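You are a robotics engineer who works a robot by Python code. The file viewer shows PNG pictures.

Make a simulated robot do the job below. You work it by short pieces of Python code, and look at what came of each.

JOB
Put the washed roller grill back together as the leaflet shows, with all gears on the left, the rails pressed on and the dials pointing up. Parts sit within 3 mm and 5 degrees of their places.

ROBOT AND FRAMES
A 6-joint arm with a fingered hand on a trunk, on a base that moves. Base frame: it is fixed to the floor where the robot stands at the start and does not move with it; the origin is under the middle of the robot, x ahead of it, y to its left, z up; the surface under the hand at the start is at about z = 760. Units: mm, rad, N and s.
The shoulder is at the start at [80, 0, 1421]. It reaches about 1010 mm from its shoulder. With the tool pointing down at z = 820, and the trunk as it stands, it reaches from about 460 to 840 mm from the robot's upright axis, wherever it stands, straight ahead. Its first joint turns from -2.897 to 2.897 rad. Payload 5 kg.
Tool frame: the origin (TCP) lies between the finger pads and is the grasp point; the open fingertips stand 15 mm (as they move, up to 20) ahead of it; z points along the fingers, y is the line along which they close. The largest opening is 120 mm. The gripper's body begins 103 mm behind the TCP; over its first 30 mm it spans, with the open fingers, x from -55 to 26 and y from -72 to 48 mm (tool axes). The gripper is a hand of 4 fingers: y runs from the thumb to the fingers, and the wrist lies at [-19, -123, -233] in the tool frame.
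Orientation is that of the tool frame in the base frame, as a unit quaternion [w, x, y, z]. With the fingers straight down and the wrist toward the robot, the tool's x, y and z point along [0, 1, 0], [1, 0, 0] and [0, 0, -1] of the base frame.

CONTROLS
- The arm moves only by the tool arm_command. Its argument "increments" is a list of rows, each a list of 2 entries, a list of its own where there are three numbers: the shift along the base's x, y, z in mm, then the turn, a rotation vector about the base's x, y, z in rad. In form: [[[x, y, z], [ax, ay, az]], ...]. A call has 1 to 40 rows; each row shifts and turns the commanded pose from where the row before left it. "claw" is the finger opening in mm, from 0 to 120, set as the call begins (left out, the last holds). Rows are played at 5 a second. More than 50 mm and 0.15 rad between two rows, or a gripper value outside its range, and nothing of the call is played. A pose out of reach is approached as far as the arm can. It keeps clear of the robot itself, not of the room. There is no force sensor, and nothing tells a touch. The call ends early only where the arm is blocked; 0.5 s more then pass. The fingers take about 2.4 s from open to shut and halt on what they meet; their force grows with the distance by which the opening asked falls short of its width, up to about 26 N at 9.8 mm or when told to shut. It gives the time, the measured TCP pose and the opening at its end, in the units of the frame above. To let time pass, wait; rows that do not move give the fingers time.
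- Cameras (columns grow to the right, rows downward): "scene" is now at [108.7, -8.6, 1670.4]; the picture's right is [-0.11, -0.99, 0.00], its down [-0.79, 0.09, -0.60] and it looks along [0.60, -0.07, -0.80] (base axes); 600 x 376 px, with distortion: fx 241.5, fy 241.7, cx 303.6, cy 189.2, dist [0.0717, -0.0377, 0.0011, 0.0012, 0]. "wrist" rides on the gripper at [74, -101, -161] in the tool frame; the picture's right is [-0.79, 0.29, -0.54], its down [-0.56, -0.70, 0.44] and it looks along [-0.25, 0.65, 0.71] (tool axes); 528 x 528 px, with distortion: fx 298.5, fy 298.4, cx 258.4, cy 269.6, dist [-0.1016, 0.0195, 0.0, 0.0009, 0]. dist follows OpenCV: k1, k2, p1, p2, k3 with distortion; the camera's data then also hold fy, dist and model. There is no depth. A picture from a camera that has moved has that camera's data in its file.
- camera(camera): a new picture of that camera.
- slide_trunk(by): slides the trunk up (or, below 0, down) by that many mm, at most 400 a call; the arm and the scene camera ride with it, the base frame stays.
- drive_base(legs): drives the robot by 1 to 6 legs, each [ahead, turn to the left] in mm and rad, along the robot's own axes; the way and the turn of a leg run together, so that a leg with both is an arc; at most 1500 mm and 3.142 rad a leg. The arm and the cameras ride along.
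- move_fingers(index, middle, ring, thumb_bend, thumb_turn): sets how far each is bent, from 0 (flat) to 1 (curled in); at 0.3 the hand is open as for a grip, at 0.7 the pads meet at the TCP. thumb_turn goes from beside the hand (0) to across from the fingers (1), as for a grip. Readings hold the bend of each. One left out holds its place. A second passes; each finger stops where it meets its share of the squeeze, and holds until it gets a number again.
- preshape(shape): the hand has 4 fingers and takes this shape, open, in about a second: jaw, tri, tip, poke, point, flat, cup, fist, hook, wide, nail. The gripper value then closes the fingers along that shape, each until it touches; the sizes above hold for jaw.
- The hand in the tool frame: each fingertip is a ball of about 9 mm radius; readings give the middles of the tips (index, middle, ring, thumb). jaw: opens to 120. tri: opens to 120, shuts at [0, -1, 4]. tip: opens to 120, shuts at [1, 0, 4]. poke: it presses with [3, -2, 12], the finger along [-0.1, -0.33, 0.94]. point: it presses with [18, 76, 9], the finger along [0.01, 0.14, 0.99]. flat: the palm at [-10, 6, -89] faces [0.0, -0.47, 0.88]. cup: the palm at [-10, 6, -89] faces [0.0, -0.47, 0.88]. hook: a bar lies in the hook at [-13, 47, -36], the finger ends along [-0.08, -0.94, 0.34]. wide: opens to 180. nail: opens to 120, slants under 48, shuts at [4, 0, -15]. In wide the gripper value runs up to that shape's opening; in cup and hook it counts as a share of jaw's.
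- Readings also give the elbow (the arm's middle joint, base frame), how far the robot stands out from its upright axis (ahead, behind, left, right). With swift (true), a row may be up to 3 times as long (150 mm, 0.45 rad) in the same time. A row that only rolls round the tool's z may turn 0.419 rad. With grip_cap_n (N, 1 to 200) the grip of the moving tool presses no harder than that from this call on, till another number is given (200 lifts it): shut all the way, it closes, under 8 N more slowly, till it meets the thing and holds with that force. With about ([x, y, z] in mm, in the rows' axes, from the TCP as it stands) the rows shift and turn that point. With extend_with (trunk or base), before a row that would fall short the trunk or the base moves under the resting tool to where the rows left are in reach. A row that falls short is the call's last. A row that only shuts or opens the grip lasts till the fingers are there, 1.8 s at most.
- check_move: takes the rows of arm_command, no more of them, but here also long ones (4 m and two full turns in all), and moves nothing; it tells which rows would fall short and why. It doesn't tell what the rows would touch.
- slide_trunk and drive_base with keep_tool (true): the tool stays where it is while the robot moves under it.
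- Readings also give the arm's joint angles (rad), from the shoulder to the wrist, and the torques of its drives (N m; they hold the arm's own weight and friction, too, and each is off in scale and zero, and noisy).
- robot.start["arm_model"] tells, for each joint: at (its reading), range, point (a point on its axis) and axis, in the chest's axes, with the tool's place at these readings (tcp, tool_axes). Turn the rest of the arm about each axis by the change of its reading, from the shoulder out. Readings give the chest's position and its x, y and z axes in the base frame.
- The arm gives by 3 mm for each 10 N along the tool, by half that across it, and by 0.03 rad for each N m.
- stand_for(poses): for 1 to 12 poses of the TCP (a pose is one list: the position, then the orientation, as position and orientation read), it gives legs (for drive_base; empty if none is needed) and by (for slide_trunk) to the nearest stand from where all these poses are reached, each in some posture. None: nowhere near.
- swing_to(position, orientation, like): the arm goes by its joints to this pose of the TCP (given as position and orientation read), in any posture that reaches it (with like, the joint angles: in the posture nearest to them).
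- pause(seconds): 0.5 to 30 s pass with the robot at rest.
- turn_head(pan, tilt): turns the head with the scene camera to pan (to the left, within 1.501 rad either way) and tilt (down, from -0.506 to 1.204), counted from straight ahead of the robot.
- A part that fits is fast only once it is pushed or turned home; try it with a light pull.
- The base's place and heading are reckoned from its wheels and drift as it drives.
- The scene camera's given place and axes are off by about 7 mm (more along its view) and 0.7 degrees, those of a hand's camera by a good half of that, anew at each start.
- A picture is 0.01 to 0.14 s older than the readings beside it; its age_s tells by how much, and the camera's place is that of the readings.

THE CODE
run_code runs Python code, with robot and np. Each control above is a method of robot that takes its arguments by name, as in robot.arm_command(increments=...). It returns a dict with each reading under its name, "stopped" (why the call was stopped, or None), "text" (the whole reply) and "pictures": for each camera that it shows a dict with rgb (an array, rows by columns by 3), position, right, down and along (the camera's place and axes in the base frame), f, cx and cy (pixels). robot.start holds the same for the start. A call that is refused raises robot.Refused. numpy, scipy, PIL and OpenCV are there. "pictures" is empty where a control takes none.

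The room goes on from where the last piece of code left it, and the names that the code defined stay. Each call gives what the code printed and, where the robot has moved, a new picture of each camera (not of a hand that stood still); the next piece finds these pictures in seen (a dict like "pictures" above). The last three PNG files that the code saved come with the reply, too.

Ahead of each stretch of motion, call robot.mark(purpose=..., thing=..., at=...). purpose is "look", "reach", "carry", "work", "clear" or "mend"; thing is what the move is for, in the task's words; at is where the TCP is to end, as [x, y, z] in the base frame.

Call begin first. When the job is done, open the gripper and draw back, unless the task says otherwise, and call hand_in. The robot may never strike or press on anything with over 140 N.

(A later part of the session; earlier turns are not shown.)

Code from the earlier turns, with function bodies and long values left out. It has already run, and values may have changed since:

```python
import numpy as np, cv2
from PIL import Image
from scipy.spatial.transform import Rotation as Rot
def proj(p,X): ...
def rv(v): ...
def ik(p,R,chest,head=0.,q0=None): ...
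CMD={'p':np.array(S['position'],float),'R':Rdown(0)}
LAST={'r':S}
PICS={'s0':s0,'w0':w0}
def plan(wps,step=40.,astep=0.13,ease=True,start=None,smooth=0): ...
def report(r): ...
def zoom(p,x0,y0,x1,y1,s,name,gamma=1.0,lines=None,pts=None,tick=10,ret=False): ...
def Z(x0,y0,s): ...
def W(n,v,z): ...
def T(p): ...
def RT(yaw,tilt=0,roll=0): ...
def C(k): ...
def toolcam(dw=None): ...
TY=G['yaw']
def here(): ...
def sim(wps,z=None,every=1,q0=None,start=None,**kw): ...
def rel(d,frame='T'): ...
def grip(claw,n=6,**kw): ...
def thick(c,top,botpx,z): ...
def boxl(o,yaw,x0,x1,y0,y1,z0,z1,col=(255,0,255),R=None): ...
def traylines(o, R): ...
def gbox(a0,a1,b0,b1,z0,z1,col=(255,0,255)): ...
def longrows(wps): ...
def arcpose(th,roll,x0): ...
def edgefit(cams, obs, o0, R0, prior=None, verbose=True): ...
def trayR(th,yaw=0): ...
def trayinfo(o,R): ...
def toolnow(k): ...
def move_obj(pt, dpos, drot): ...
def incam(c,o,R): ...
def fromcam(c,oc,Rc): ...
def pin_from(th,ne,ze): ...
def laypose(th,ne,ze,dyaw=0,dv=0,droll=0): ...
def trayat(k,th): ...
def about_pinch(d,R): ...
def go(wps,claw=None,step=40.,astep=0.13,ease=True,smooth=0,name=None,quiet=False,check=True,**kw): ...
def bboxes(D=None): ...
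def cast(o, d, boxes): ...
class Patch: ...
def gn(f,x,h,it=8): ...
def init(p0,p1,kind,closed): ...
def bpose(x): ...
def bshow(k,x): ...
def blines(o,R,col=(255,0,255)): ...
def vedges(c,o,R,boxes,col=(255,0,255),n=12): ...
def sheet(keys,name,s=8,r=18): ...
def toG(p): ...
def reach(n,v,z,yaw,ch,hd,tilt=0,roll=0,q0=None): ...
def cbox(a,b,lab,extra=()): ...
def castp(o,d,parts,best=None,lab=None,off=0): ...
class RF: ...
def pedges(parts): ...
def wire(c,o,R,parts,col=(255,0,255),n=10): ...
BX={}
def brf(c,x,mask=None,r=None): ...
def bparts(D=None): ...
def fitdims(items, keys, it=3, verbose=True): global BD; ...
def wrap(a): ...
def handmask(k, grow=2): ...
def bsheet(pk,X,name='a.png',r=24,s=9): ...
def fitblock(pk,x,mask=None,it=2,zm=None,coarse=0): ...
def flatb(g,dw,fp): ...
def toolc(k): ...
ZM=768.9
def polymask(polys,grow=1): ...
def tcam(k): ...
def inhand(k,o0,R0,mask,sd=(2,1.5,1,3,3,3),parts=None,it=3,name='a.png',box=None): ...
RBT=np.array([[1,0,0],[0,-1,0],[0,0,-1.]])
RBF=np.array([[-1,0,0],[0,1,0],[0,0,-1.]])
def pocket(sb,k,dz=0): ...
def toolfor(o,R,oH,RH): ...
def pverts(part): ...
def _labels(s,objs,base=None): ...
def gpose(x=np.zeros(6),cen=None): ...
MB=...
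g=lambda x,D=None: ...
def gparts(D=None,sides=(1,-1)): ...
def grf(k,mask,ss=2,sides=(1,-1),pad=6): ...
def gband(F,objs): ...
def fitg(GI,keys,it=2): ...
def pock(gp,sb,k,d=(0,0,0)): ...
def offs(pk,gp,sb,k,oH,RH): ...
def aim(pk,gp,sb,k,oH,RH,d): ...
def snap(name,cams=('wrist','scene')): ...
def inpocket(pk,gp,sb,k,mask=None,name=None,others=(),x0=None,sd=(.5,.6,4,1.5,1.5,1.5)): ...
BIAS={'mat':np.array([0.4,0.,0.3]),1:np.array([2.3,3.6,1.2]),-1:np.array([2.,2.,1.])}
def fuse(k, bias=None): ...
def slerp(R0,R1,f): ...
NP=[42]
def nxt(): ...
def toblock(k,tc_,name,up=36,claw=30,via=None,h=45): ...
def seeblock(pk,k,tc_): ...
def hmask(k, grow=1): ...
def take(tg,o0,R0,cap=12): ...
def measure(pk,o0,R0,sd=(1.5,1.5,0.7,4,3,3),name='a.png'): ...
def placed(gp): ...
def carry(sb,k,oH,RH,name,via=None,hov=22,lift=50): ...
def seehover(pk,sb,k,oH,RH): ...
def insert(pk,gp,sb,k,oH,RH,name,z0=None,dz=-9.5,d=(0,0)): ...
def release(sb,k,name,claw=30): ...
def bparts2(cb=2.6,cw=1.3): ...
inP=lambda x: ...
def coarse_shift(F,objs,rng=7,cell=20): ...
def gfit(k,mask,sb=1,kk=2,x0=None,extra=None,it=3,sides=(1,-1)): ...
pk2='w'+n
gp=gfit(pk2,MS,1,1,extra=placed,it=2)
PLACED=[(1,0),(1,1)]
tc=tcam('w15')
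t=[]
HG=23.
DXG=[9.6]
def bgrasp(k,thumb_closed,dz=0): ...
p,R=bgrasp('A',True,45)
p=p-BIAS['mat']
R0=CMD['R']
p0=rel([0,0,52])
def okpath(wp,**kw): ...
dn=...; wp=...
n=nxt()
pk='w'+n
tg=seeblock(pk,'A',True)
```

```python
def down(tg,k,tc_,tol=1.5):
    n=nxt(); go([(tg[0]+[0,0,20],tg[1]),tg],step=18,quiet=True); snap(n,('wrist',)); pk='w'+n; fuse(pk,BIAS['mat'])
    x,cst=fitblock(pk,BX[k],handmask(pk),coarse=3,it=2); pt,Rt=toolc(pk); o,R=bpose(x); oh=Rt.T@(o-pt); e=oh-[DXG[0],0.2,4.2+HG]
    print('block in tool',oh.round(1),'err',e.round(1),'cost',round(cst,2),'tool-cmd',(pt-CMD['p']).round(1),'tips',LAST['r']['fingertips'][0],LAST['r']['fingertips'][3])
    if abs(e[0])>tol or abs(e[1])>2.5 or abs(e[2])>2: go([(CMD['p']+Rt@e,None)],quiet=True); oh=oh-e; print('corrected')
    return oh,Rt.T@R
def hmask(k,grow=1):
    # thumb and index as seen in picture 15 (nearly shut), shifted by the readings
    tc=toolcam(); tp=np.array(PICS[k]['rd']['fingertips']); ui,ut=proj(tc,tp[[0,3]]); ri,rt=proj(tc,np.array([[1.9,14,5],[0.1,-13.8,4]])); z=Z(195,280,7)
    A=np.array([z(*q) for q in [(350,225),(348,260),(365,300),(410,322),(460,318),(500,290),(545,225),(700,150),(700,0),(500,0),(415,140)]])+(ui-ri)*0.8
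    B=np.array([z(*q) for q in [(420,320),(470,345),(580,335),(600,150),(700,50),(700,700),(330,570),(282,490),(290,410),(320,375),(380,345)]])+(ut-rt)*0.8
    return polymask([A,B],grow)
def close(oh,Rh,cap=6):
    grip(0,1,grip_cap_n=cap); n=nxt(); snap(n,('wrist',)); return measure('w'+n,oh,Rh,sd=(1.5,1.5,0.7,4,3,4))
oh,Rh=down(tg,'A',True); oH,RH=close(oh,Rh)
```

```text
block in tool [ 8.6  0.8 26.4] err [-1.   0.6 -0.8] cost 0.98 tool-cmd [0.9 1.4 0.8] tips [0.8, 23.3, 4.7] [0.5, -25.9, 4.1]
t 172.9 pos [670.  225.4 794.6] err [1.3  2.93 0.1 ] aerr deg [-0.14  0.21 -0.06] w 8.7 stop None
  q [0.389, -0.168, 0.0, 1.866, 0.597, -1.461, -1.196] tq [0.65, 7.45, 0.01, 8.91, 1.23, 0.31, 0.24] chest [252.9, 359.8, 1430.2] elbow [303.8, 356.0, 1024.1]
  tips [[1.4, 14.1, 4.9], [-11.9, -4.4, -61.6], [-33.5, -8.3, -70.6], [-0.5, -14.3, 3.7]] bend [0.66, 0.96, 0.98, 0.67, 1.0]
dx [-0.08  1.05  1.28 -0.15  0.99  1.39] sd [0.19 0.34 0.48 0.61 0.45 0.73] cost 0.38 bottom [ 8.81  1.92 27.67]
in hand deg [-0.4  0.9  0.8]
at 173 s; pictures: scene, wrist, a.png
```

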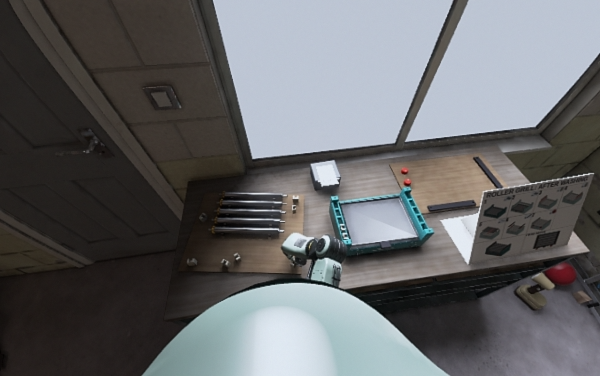

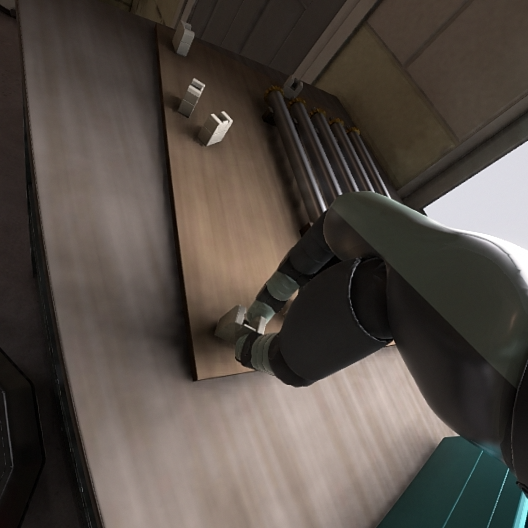

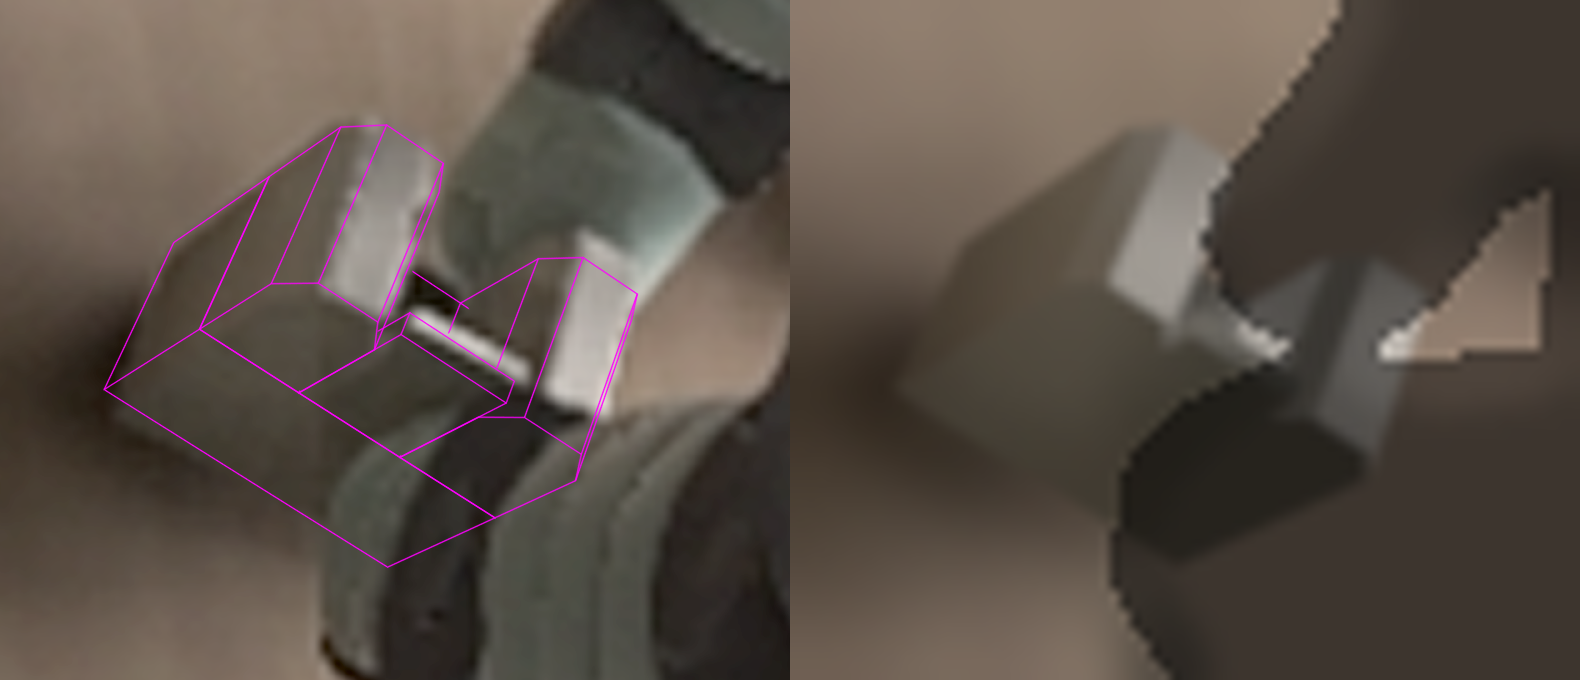

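```python
def sph(c_,r,lab):
    k=np.arange(60)+0.5; ph=np.arccos(1-2*k/60); th=np.pi*(1+5**.5)*k; N=np.c_[np.cos(th)*np.sin(ph),np.sin(th)*np.sin(ph),np.cos(ph)]
    return N.astype(np.float32),(N@c_+r*0.985).astype(np.float32),np.full(60,lab)
def hmask(k,grow=1):
    tc=toolcam(); tp=np.array(PICS[k]['rd']['fingertips']); ui,ut=proj(tc,tp[[0,3]]); ri,rt=proj(tc,np.array([[1.9,14,5],[0.1,-13.8,4]])); z=Z(195,280,7)
    A=np.array([z(*q) for q in [(385,170),(470,200),(545,235),(700,150),(700,0),(500,0),(415,130)]])+(ui-ri)*0.5
    B=np.array([z(*q) for q in [(420,335),(470,355),(580,345),(600,150),(700,50),(700,700),(330,570),(282,490),(290,415),(320,380),(380,352)]])+(ut-rt)*0.5
    return polymask([A,B],grow)
def inhand(k,o0,R0,mask,sd=(2,1.5,1,3,3,3),parts=None,it=2,name='a.png',box=None,starts=((0,0,0),),piv=None):
    tc=tcam(k); P=parts or bparts2(); u=proj(tc,[o0+R0@[i*15,j*8,z] for i in(-1,1) for j in(-1,1) for z in(0,31)]); F=RF(tc,box or [*(u.min(0)-8),*(u.max(0)+9)],mask,ss=4)
    piv=np.array([0,0,20.]) if piv is None else piv; cen=o0+R0@piv; sd=np.array(sd,float)
    def pz(x): R=rv(np.radians(x[3:]))@R0; return cen+x[:3]-R@piv,R
    g=lambda x:[(*pz(x),P,0)]; h=np.array([.3,.3,.3,1.2,1.2,1.2]); f=lambda x:np.r_[F.res(g(x),sc=0.03)*0.35,x/sd]; sol=[]
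    for s0 in starts:
        x=np.r_[0,0,0,s0].astype(float); F.band(g(x),r=3); x,_=gn(f,x,h,4); sol.append(x)
    F.band(g(np.mean(sol,0)),r=5); cs=[np.sum(f(x)**2) for x in sol]; x=sol[int(np.argmin(cs))]
    if len(sol)>1: print('starts',np.round(cs),[s[3:].round(0).tolist() for s in sol])
    for _ in range(it):
        F.band(g(x),r=2); x,cst=gn(f,x,h,4)
    o,R=pz(x); print('dx',x.round(2),'cost',round(cst/F.sel.sum(),2),'bottom',o.round(2))
    if name:
        x0,y0,x1,y1=F.box; Image.fromarray(np.hstack([zoom(tc,x0,y0,x1,y1,9,'',0.7,lines=wire(tc,o,R,P),ret=True),zoom(tc,x0,y0,x1,y1,9,'',0.7,ret=True)])).save(name)
    return o,R
def measure(pk,o0,R0,sd=(1.5,1.5,0.5,5,4,8),name='a.png',starts=((0,0,0),(0,0,-7),(0,0,7),(6,0,-4),(-6,0,0))):
    tp=np.array(PICS[pk]['rd']['fingertips']); piv=R0.T@(np.array([1,0,4.2])-o0)
    o,R=inhand(pk,o0,R0,hmask(pk),sd=sd,name=name,starts=starts,piv=piv); base=RBT if R[1,1]<0 else RBF
    print('in hand deg',np.degrees(Rot.from_matrix(R@base.T).as_rotvec()).round(1),'index',(R.T@(tp[0]-o)).round(1),'thumb',(R.T@(tp[3]-o)).round(1)); return o,R
pk='w%d'%NP[0]; oH,RH=measure(pk,oh,Rh)
```

```text
starts [406. 581. 403. 523. 396.] [[2.0, -1.0, -4.0], [-6.0, -1.0, -5.0], [1.0, -1.0, -3.0], [9.0, -3.0, -2.0], [1.0, -1.0, -4.0]]
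dx [ 0.29  1.33 -0.78  1.33 -0.81 -3.82] cost 0.32 bottom [ 8.55  1.14 25.73]
in hand deg [ 1.1 -0.8 -4.4] index [ -8.4 -12.   21. ] thumb [-8.1 16.5 21.6]
at 173 s; pictures: a.png
```

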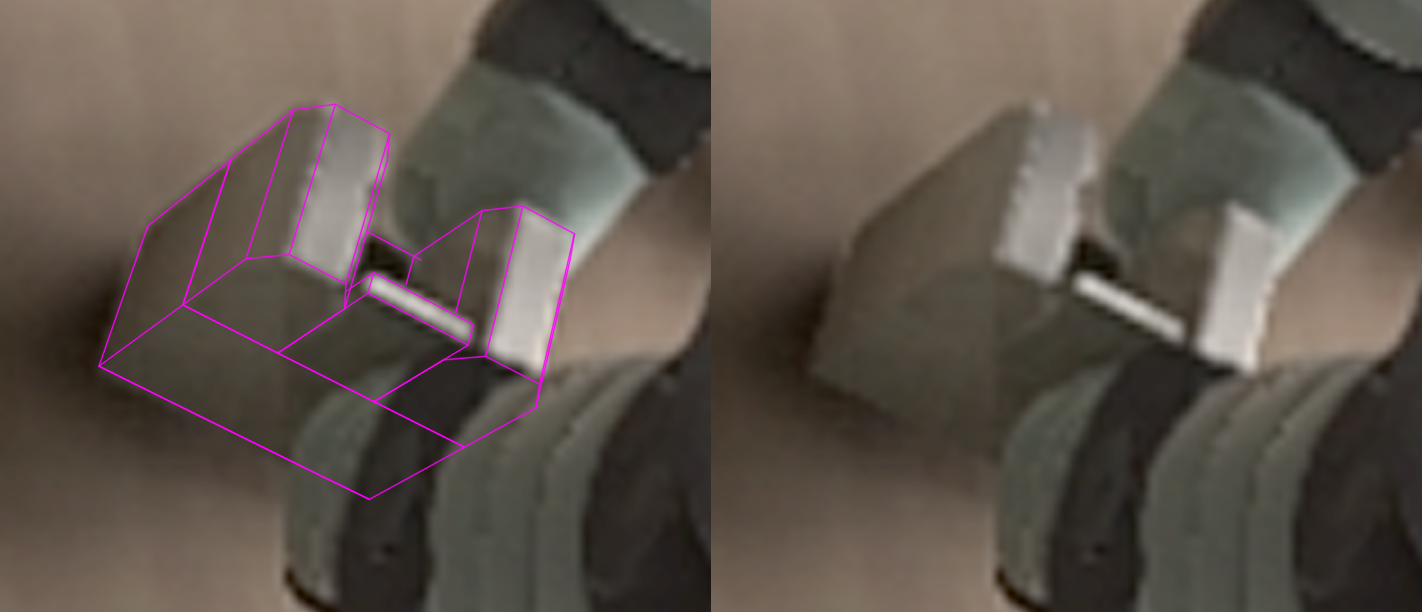

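```python
def route(pre,a,Ra,b,Rb,post,zsafe,vs=270,**kw):
    A,B=T(a),T(b)
    for dn in (0,15,30,45,60,80,100,-15,-30,-50,-70):
        mid=[]
        for f in (0.2,0.4,0.6,0.8):
            q=A+(B-A)*f; q[0]+=dn*np.sin(np.pi*f); vm=max(A[1],B[1]); zl=min(A[2],B[2]); w=np.clip((vm-q[1])/max(vm-vs-30,40),0,1); q[2]=zl+(zsafe-zl)*w**0.8
            mid.append((W(*q),slerp(Ra,Rb,f)))
        wp=pre+[(a,Ra)]+mid+[(b,Rb)]+post
        if okpath(wp,step=45,astep=0.14,smooth=1): print('bow',dn); return wp
    raise RuntimeError('no route')
def carry(sb,k,oH,RH,name,hov=22,lift=55):
    p,R=toolfor(*pocket(sb,k,hov),oH,RH); p=p-BIAS[sb]; R0=CMD['R']; top=p+[0,0,38-hov]
    wp=route([(rel([0,0,18]),R0)],rel([0,0,lift]),R0,top,R,[(p,R)],top[2]+2)
    robot.mark(purpose='carry',thing=name,at=(p-[0,0,hov+11]).tolist())
    n=nxt(); go(wp,step=45,astep=0.14,smooth=1,name=n); return 'w'+n
def toblock(k,tc_,name,up=42,claw=30,h=45):
    p,R=bgrasp(k,tc_,h); p=p-BIAS['mat']; p0=rel([0,0,up]); R0=CMD['R']
    wp=route([(rel([0,0,20]),R0)],p0,R0,p+[0,0,12],R,[(p,R)],p0[2])
    robot.mark(purpose='reach',thing=name,at=(p-[0,0,h]).tolist())
    n=nxt(); go(wp,claw=claw,step=45,astep=0.14,smooth=1,name=n); return 'w'+n
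def blockmask(o,R,grow=3):
    tc=toolcam(); V=np.vstack([pverts(p) for p in bparts2()])@R.T+o; return polymask([cv2.convexHull(proj(tc,V).astype(np.float32))[:,0]],grow)
def seehover(pk,sb,k,oH,RH):
    o,R=measure(pk,oH,RH,sd=(1,1,0.5,4,4,5),starts=((0,0,0),(0,0,-5),(0,0,5),(5,0,0),(0,5,0),(0,-5,0))); gp=gfit(pk,MB&handmask(pk,1)&blockmask(o,R),sb,k,extra=placed,sides=(1,-1) if sb>0 else (-1,)); offs(pk,gp,sb,k,o,R); c=C(pk); pt,Rt=toolc(pk)
    print('bias',(pt-PICS[pk]['cmd'][0])-(pock(gp,sb,k)[0]-pocket(sb,k)[0]))
    zoom(c,120,240,340,410,5,'b.png',0.8,lines=wire(c,*gp,gparts(sides=(sb,))[1:-2])+wire(c,pt+Rt@o,Rt@R,bparts2(),(0,255,0))); return gp,o,R
pk=carry(1,2,oH,RH,'left bearing block 3'); gp,oH2,RH2=seehover(pk,1,2,oH,RH)
```

```text
bow 0
t 177.5 pos [716.2  19.3 909.5] err [2.1  2.32 1.58] aerr deg [ 0.24 -0.26 -0.26] w 8.6 stop None
  q [0.169, 0.204, 0.0, 1.775, -0.672, -1.806, 1.237] tq [1.04, 16.49, -0.59, 8.58, -1.25, 0.51, 0.23] chest [252.8, 359.8, 1430.2] elbow [435.8, 288.1, 1038.2]
starts [1187. 1208. 1185. 1183. 1189. 1186.] [[1.0, 0.0, -2.0], [1.0, -0.0, -2.0], [1.0, -0.0, -2.0], [1.0, 0.0, -2.0], [1.0, 0.0, -2.0], [0.0, -0.0, -2.0]]
dx [ 0.73  0.17 -0.22  0.52  0.01 -2.04] cost 0.76 bottom [ 9.32  0.85 25.52]
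in hand deg [ 1.6 -0.8 -6.5] index [ -9.6 -11.7  20.8] thumb [-7.4 16.7 21.4]
shift [1. 0.] grill dx [-0.12 -0.56 -0.12 -0.03 -0.13  0.06] cost 0.14
block-pocket [ 1.88  0.23 21.87] deg [ 0.92 -0.12  1.82]
bias [2.38 0.23 1.53]
at 177 s; pictures: scene, wrist, a.png, b.png
```

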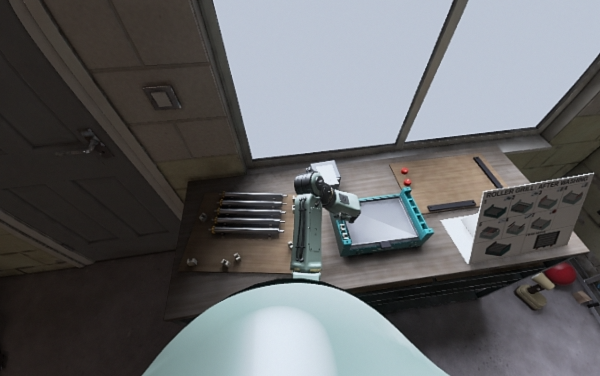

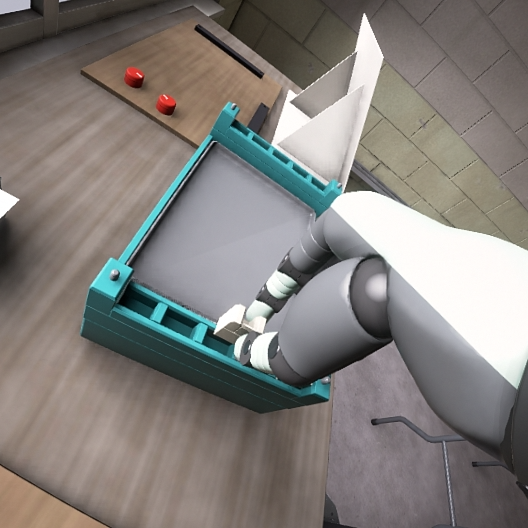

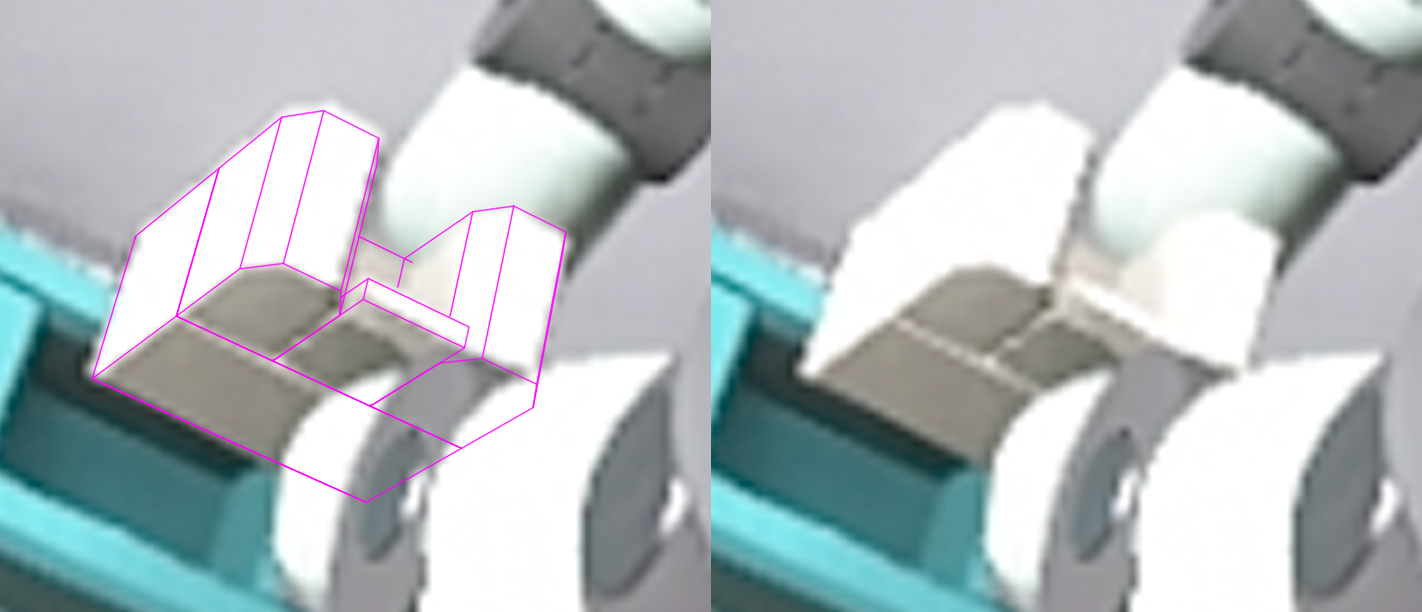

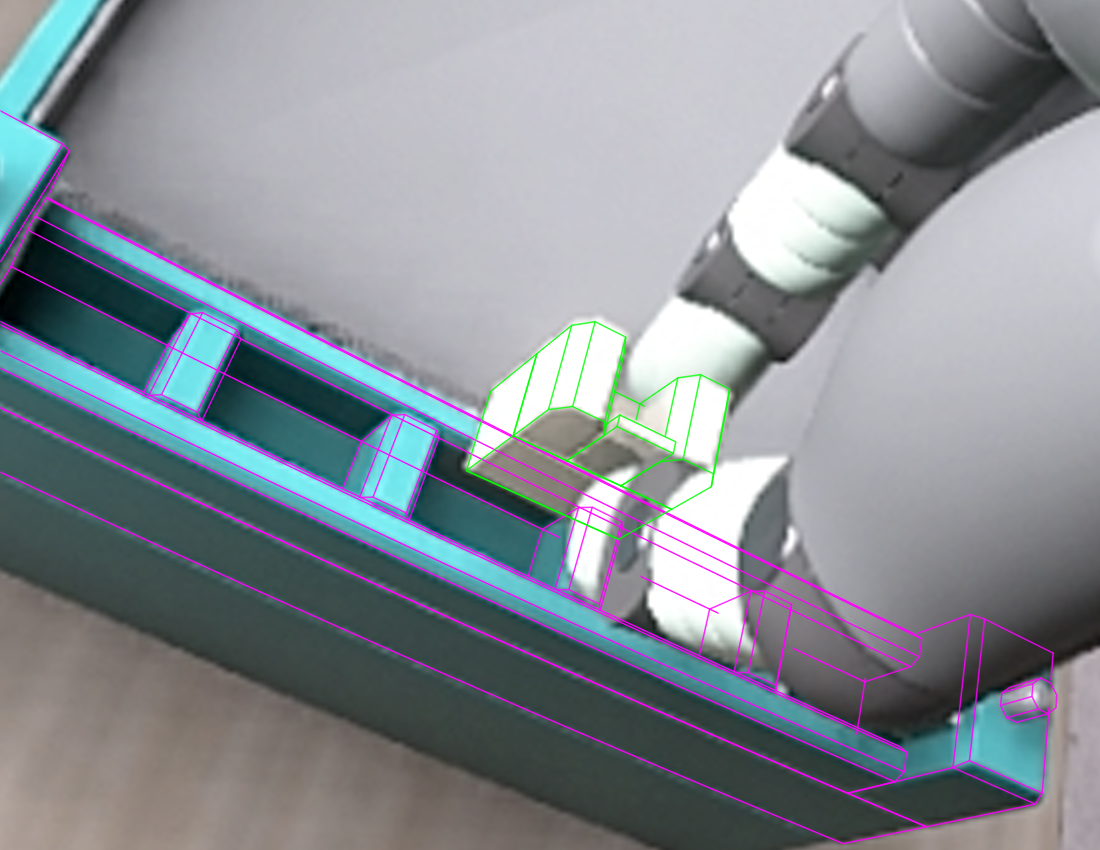

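```python
def insert(pk,gp,sb,k,oH,RH,z0=13,dz=-10,d=(0,0)):
    wp=[aim(pk,gp,sb,k,oH,RH,(*d,z0)),aim(pk,gp,sb,k,oH,RH,(*d,dz))]; tq0=np.array(LAST['r']['joint torques'])
    go(wp,step=9,quiet=True); report(LAST['r']); n=nxt(); snap(n,('wrist',)); k1='w'+n
    g1=gfit(k1,MB&handmask(k1,1)&blockmask(oH,RH),sb,k,extra=placed,sides=(sb,),it=2); dd,a=offs(k1,g1,sb,k,oH,RH)
    # has the block kept its place in the hand? compare the upper part of it in both pictures
    tc=toolcam(); V=np.array([oH+RH@[i*13,j*7,z] for i in(-1,1) for j in(-1,1) for z in(17,29.4)]); M=~polymask([cv2.convexHull(proj(tc,V).astype(np.float32))[:,0]],0)&hmask(k1)
    A,B=[PICS[q]['rgb'].astype(np.float32).mean(2) for q in (pk,k1)]; yy,xx=np.nonzero(M)
    cs=sorted((-np.corrcoef(A[yy,xx],B[yy+dv,xx+du])[0,1],du,dv) for du in range(-6,7) for dv in range(-6,7)); print('slip px',cs[0])
    c=C(k1); pt,Rt=toolc(k1); zoom(c,190,280,300,380,8,'a.png',0.8,lines=wire(c,pt+Rt@oH,Rt@RH,bparts2(),(0,255,0)))
    if dd[2]>-7 or np.hypot(*cs[0][1:])>2.3: raise RuntimeError('not in')
def release(sb,k,name,claw=30):
    robot.mark(purpose='clear',thing=name,at=rel([0,0,42]).tolist())
    grip(claw,1); n=nxt(); snap(n,('wrist',)); pk='w'+n; gp=gfit(pk,MB&handmask(pk,1)&blockmask(oH2,RH2),sb,k,extra=placed,it=2,sides=(1,-1) if sb>0 else (-1,))
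    x=inpocket(pk,gp,sb,k,handmask(pk,1),'b.png',others=[q for q in PLACED if q[0]==sb]); PLACED.append((sb,k)); return x
insert(pk,gp,1,2,oH2,RH2); release(1,2,'left bearing block 3')
```

```text
t 178.8 pos [714.   20.1 877.6] err [1.42 2.27 1.57] aerr deg [ 0.01 -0.21 -0.31] w 8.6 stop None
  q [0.155, 0.187, 0.0, 1.696, -0.688, -1.754, 1.33] tq [-0.03, 14.98, -0.65, 7.89, -0.77, 0.22, 0.17] chest [252.9, 359.4, 1430.2] elbow [433.2, 289.8, 1038.9]
shift [0. 1.] grill dx [-0.64  1.27  0.59 -0.12 -0.05  0.02] cost 0.106
block-pocket [-0.19  0.43 -9.89] deg [-0.05 -0.01 -0.07]
slip px (np.float64(-0.9580115378385703), 0, 0)
t 180.5 pos [714.9  20.7 876.9] err [2.32 2.87 0.87] aerr deg [ 0.23 -0.25 -0.31] w 29.0 stop None
  q [0.155, 0.187, 0.0, 1.696, -0.686, -1.756, 1.33] tq [0.95, 15.85, -0.34, 8.8, -1.44, 0.38, 0.16] chest [253.0, 359.7, 1430.2] elbow [433.2, 289.8, 1038.9]
  tips [[1.7, 24.1, 4.9], [-10.9, -4.7, -57.2], [-33.0, -8.8, -65.6], [-0.2, -25.3, 3.7]] bend [0.58, 0.94, 0.95, 0.6, 1.0]
shift [-1.  2.] grill dx [-0.13  2.03  0.34 -0.15 -0.09  0.1 ] cost 0.137
pocket 1 2 off [-0.08  0.3   0.06  0.03 -0.47 -0.96] cost 0.43
at 180 s; pictures: scene, wrist, a.png, b.png
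```

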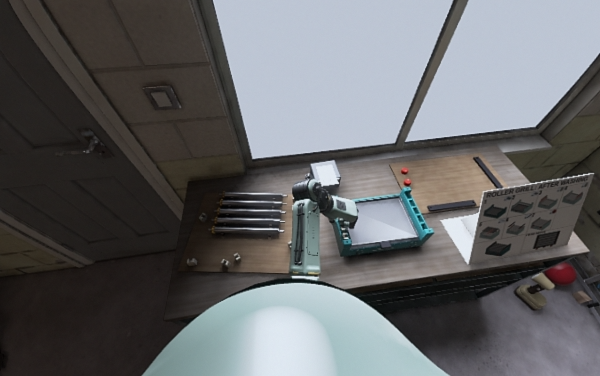

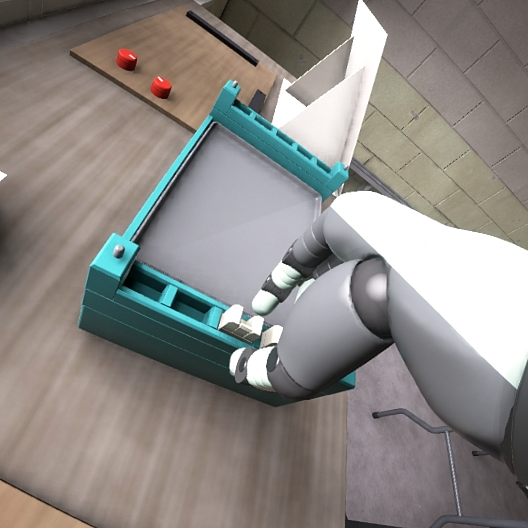

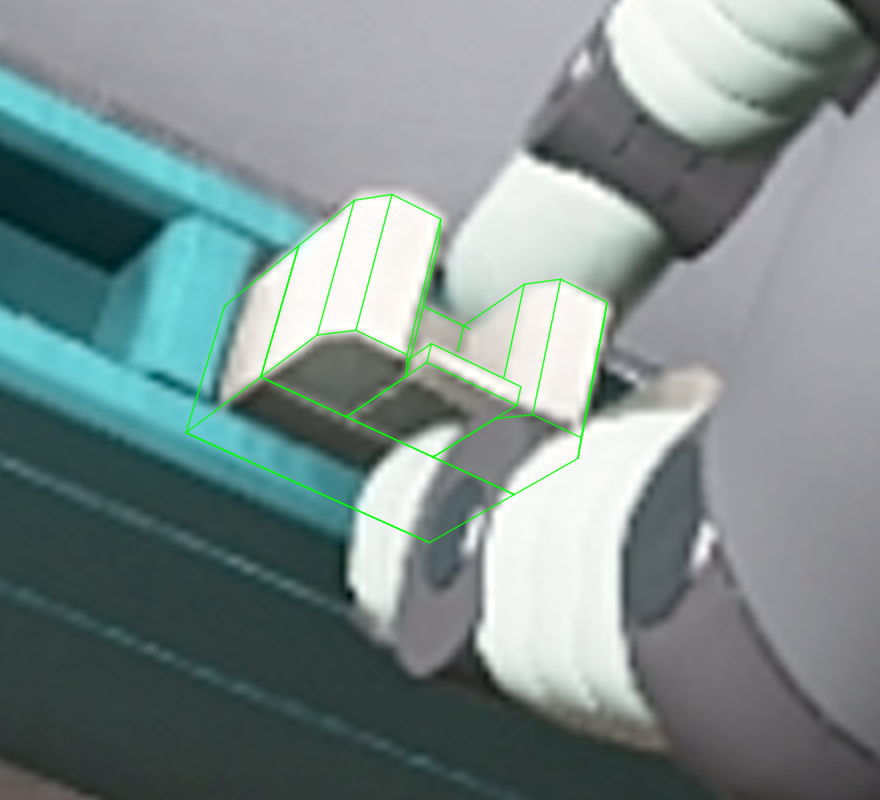

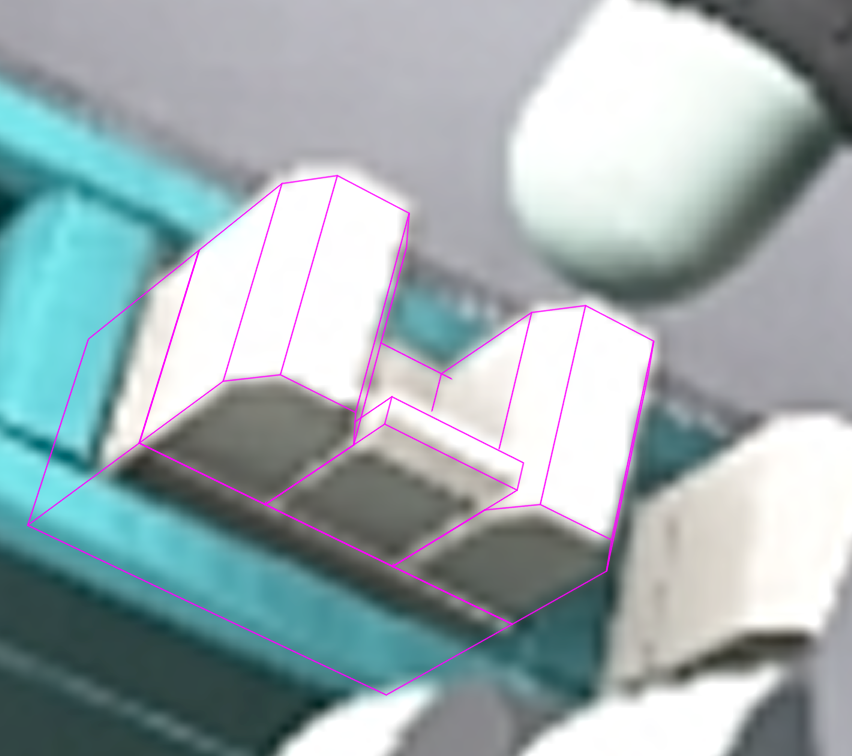

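```python
BIAS[1]=np.array([2.3,0.6,1.5]); BIAS['mat']=np.array([1.2,1.2,1.0])
pk=toblock('J',True,'left bearing block 4',claw=26); tg=seeblock(pk,'J',True)
```

```text
bow 0
t 183.8 pos [930.7 113.1 842.7] err [2.69 3.06 2.6 ] aerr deg [ 0.03  0.16 -0.29] w 25.4 stop None
  q [0.105, 0.353, 0.0, 1.37, -0.037, -1.082, 0.059] tq [0.62, 20.51, -0.27, 10.35, -0.04, 1.25, 0.25] chest [253.0, 359.9, 1430.2] elbow [495.8, 274.3, 1060.8]
J moved [ 0.28 -0.95] 0.0 cost 1.64
tool-cmd [2.06 1.9  2.31]
at 184 s; pictures: scene, wrist, a.png
```

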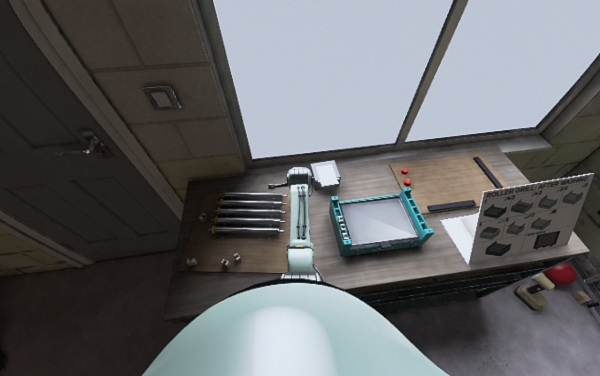

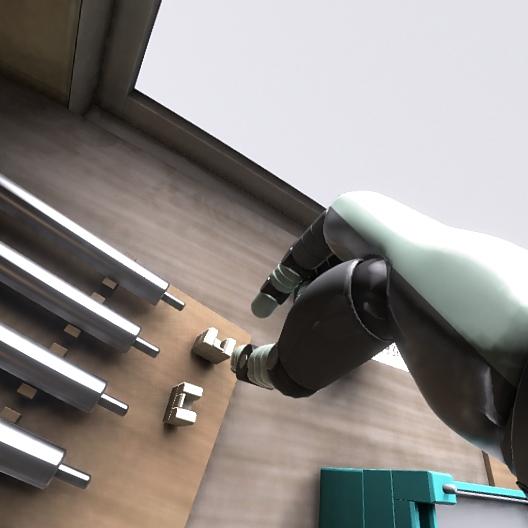

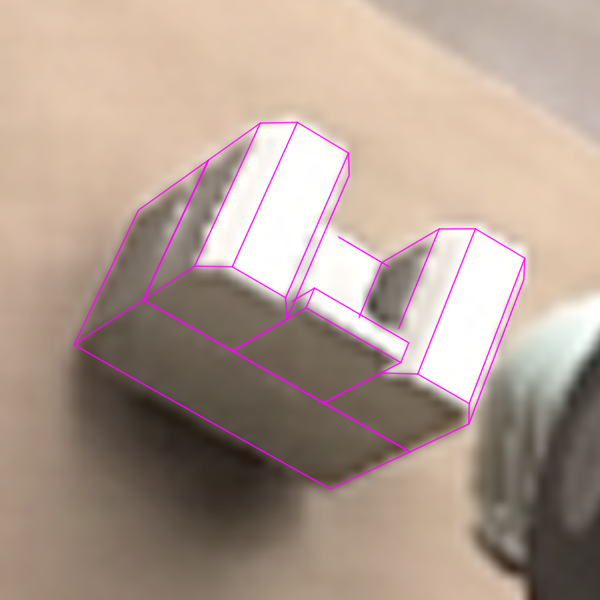

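```python
DXG[0]=9.2; tg=(tg[0]+tg[1]@[0.4,0,0],tg[1])
oh,Rh=down(tg,'J',True); oH,RH=close(oh,Rh)
```

```text
block in tool [10.4  1.6 26.8] err [ 1.2  1.4 -0.4] cost 1.42 tool-cmd [0.6 0.8 1.9] tips [0.9, 22.5, 5.0] [0.5, -23.0, 4.1]
t 186.4 pos [928.3 109.4 795.9] err [0.94 0.69 2.11] aerr deg [ 0.13  0.22 -0.38] w 8.6 stop None
  q [0.11, 0.353, 0.0, 1.236, -0.037, -0.946, 0.061] tq [0.68, 20.75, -0.26, 9.55, -0.06, 1.21, 0.17] chest [253.0, 359.8, 1430.2] elbow [491.6, 272.3, 1063.0]
  tips [[2.0, 11.8, 5.2], [-10.8, -5.2, -63.1], [-33.5, -7.7, -72.0], [-0.5, -15.6, 3.6]] bend [0.66, 0.97, 0.99, 0.66, 1.0]
starts [ 902.  904. 1069.  904.  904.] [[3.0, -1.0, -3.0], [3.0, -1.0, -3.0], [6.0, -1.0, -4.0], [3.0, -1.0, -3.0], [2.0, -1.0, -3.0]]
dx [-0.11 -0.93 -0.01  2.77 -0.85 -2.8 ] cost 0.67 bottom [10.04 -0.85 26.93]
in hand deg [ 2.6 -0.8 -3.1] index [ -9.  -11.2  22.2] thumb [-10.   16.4  22.5]
at 186 s; pictures: scene, wrist, a.png
```

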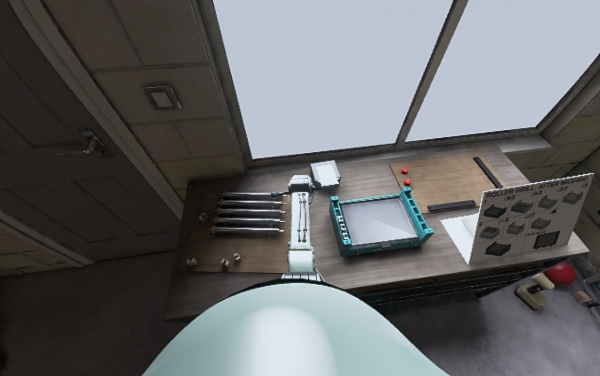

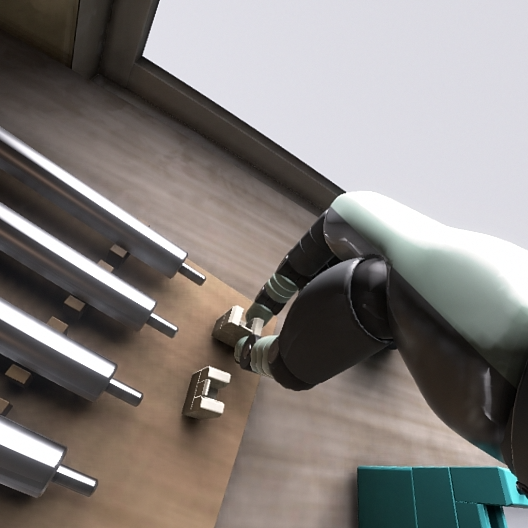

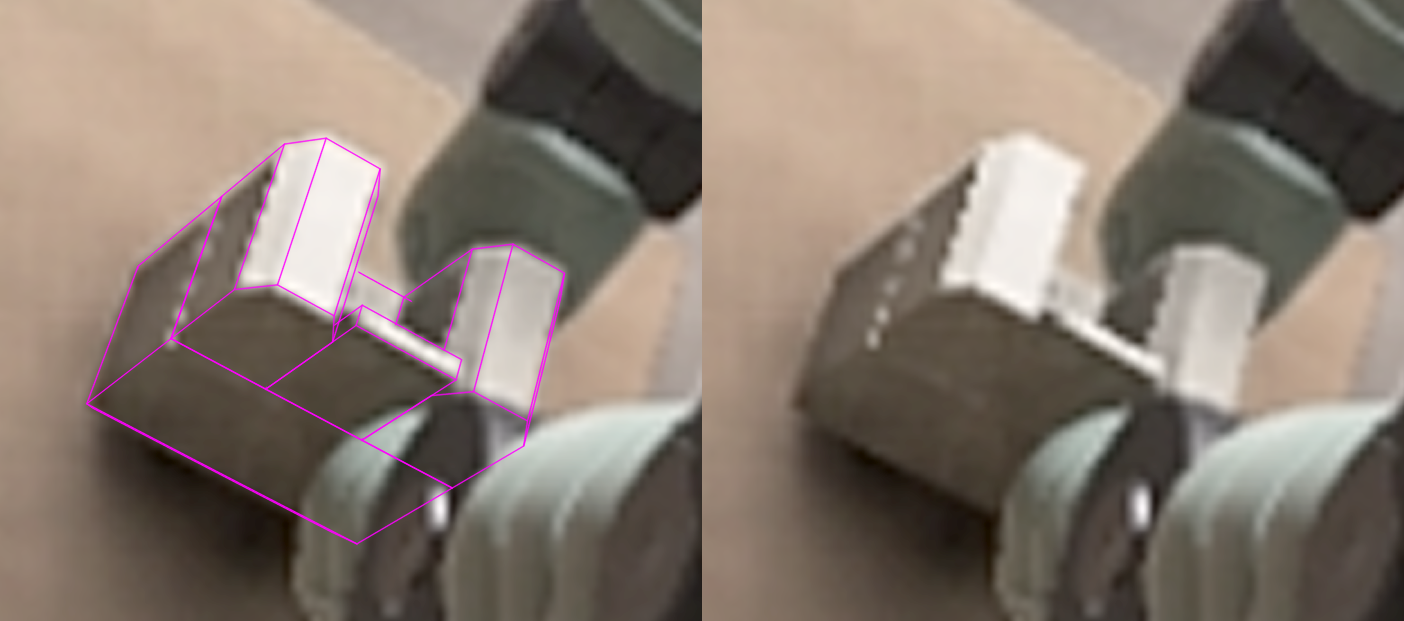

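```python
pk=carry(1,3,oH,RH,'left bearing block 4'); gp,oH2,RH2=seehover(pk,1,3,oH,RH)
```

```text
bow 0
t 189.7 pos [746.9   9.5 911. ] err [0.57 2.13 1.46] aerr deg [ 0.07  0.02 -0.  ] w 8.7 stop None
  q [0.147, 0.265, 0.0, 1.682, -0.698, -1.772, 1.246] tq [0.43, 17.96, -0.3, 8.67, -1.41, 0.38, 0.15] chest [253.0, 359.7, 1430.2] elbow [462.0, 281.7, 1049.9]
starts [1034. 1033. 1042. 1033. 1032. 1030.] [[-1.0, -1.0, -3.0], [-0.0, -1.0, -3.0], [-0.0, -1.0, -3.0], [-0.0, -0.0, -3.0], [-0.0, -0.0, -3.0], [-0.0, -1.0, -3.0]]
dx [ 0.34  0.2  -0.23 -0.37 -0.64 -3.13] cost 0.66 bottom [10.07 -0.99 26.81]
in hand deg [ 2.2 -1.5 -6.2] index [ -9.9 -11.   21.8] thumb [-9.5 16.6 22.3]
shift [1. 2.] grill dx [-1.25  0.93  0.05 -0.01 -0.17  0.04] cost 0.13
block-pocket [-2.3  -0.62 22.38] deg [-0.25  0.81  2.94]
bias [-0.29  0.42  1.73]
at 190 s; pictures: scene, wrist, a.png, b.png
```

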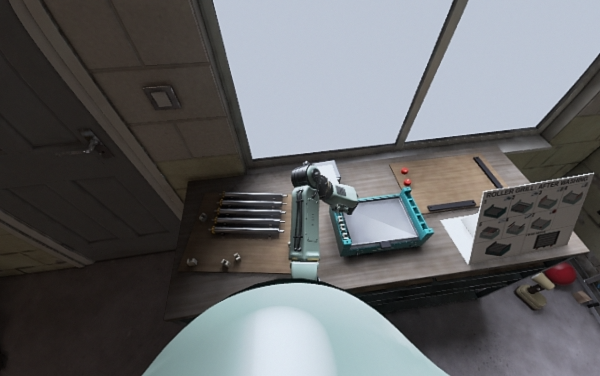

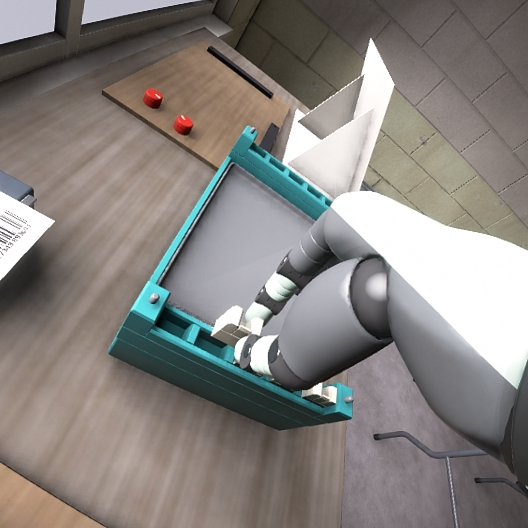

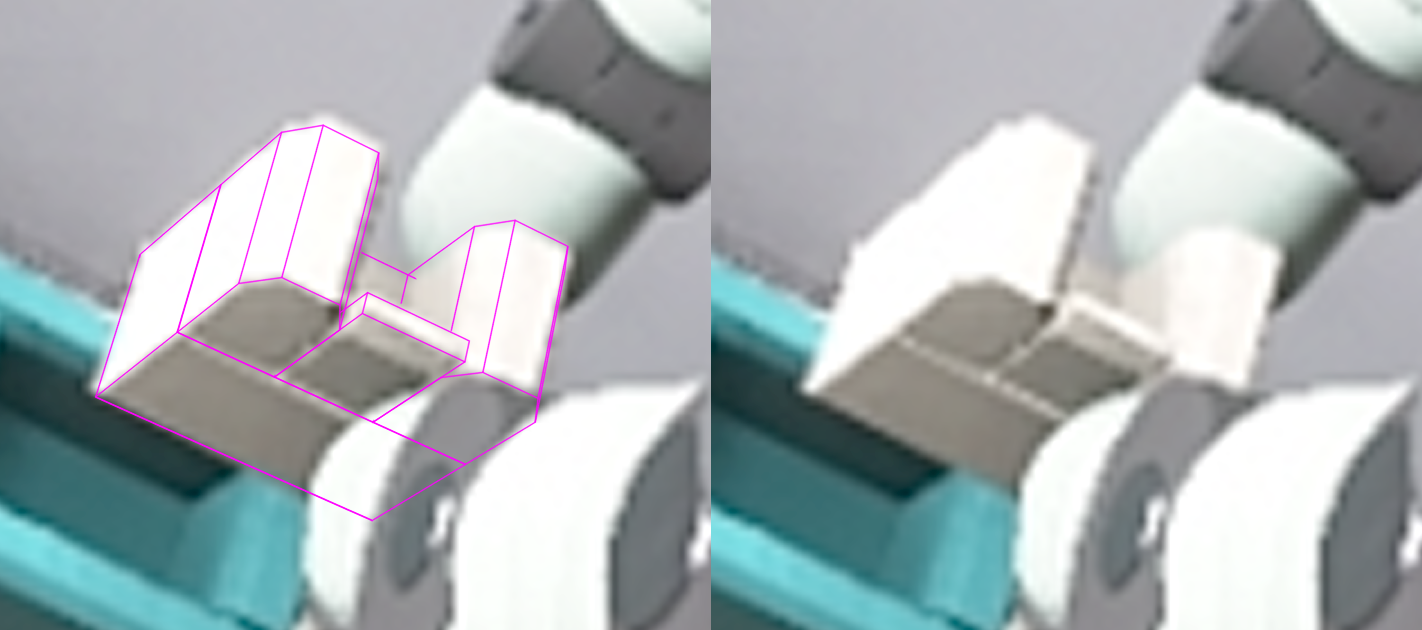

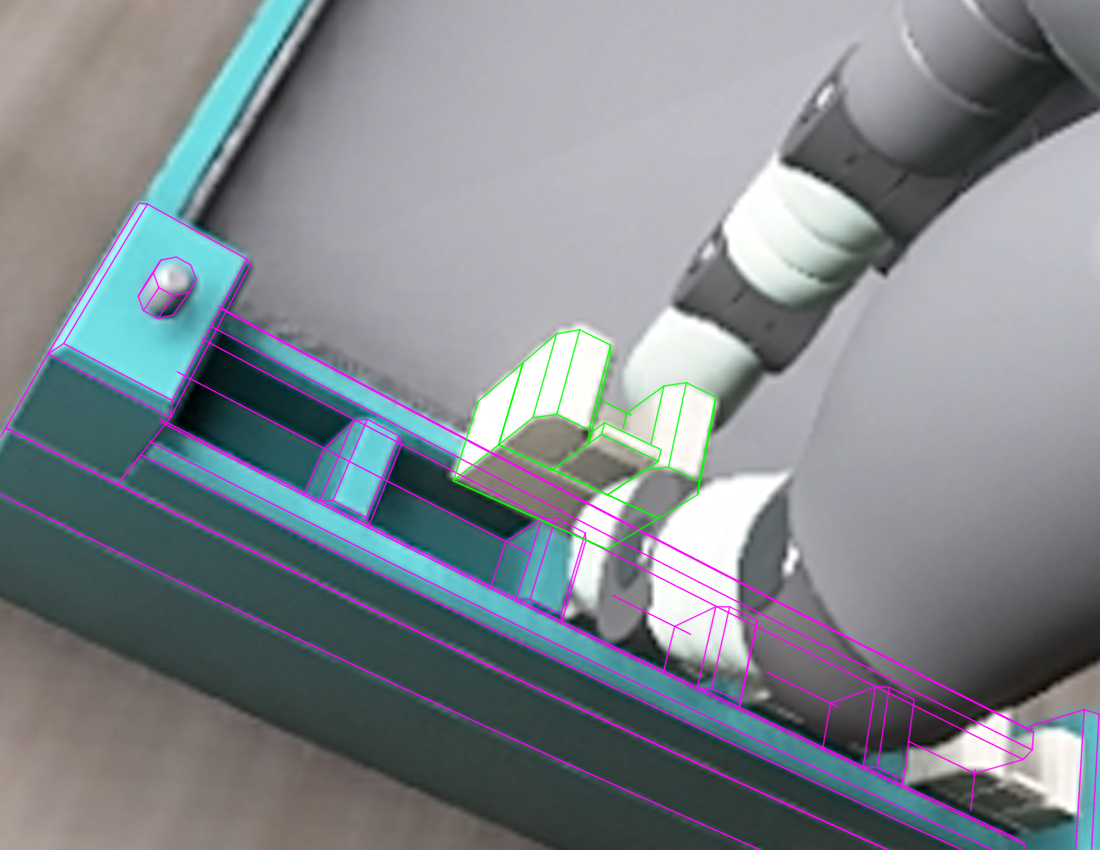

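```python
insert(pk,gp,1,3,oH2,RH2,dz=-9.5); release(1,3,'left bearing block 4')
```

```text
t 191.2 pos [748.7   9.3 879.2] err [0.12 1.41 1.68] aerr deg [ 0.18 -0.39 -0.29] w 8.7 stop None
  q [0.145, 0.267, 0.0, 1.585, -0.688, -1.723, 1.363] tq [0.25, 18.73, -0.35, 9.0, -1.16, 0.62, 0.2] chest [252.7, 359.8, 1430.2] elbow [462.6, 278.8, 1047.8]
shift [0. 0.] grill dx [-0.28  0.77  0.98 -0.21 -0.2   0.03] cost 0.114
block-pocket [ 2.21 -0.24 -9.74] deg [ 0.31 -0.03 -0.14]
slip px (np.float64(-0.9123759733492051), -1, 2)
t 192.9 pos [748.8   9.3 879.3] err [0.22 1.41 1.78] aerr deg [ 0.18 -0.39 -0.29] w 32.3 stop None
  q [0.145, 0.267, 0.0, 1.587, -0.688, -1.723, 1.361] tq [0.63, 17.79, -0.17, 8.51, -1.35, 0.28, 0.17] chest [253.0, 359.7, 1430.2] elbow [462.6, 278.8, 1047.8]
  tips [[1.5, 24.4, 4.2], [-10.6, -4.7, -57.1], [-33.4, -7.6, -66.4], [0.1, -25.8, 2.6]] bend [0.59, 0.94, 0.95, 0.59, 1.0]
shift [0. 0.] grill dx [-0.33  0.78  0.88 -0.03 -0.17  0.05] cost 0.124
pocket 1 3 off [-0.52 -0.1  -0.42 -0.41  0.3   1.38] cost 0.4
at 193 s; pictures: scene, wrist, a.png, b.png
```

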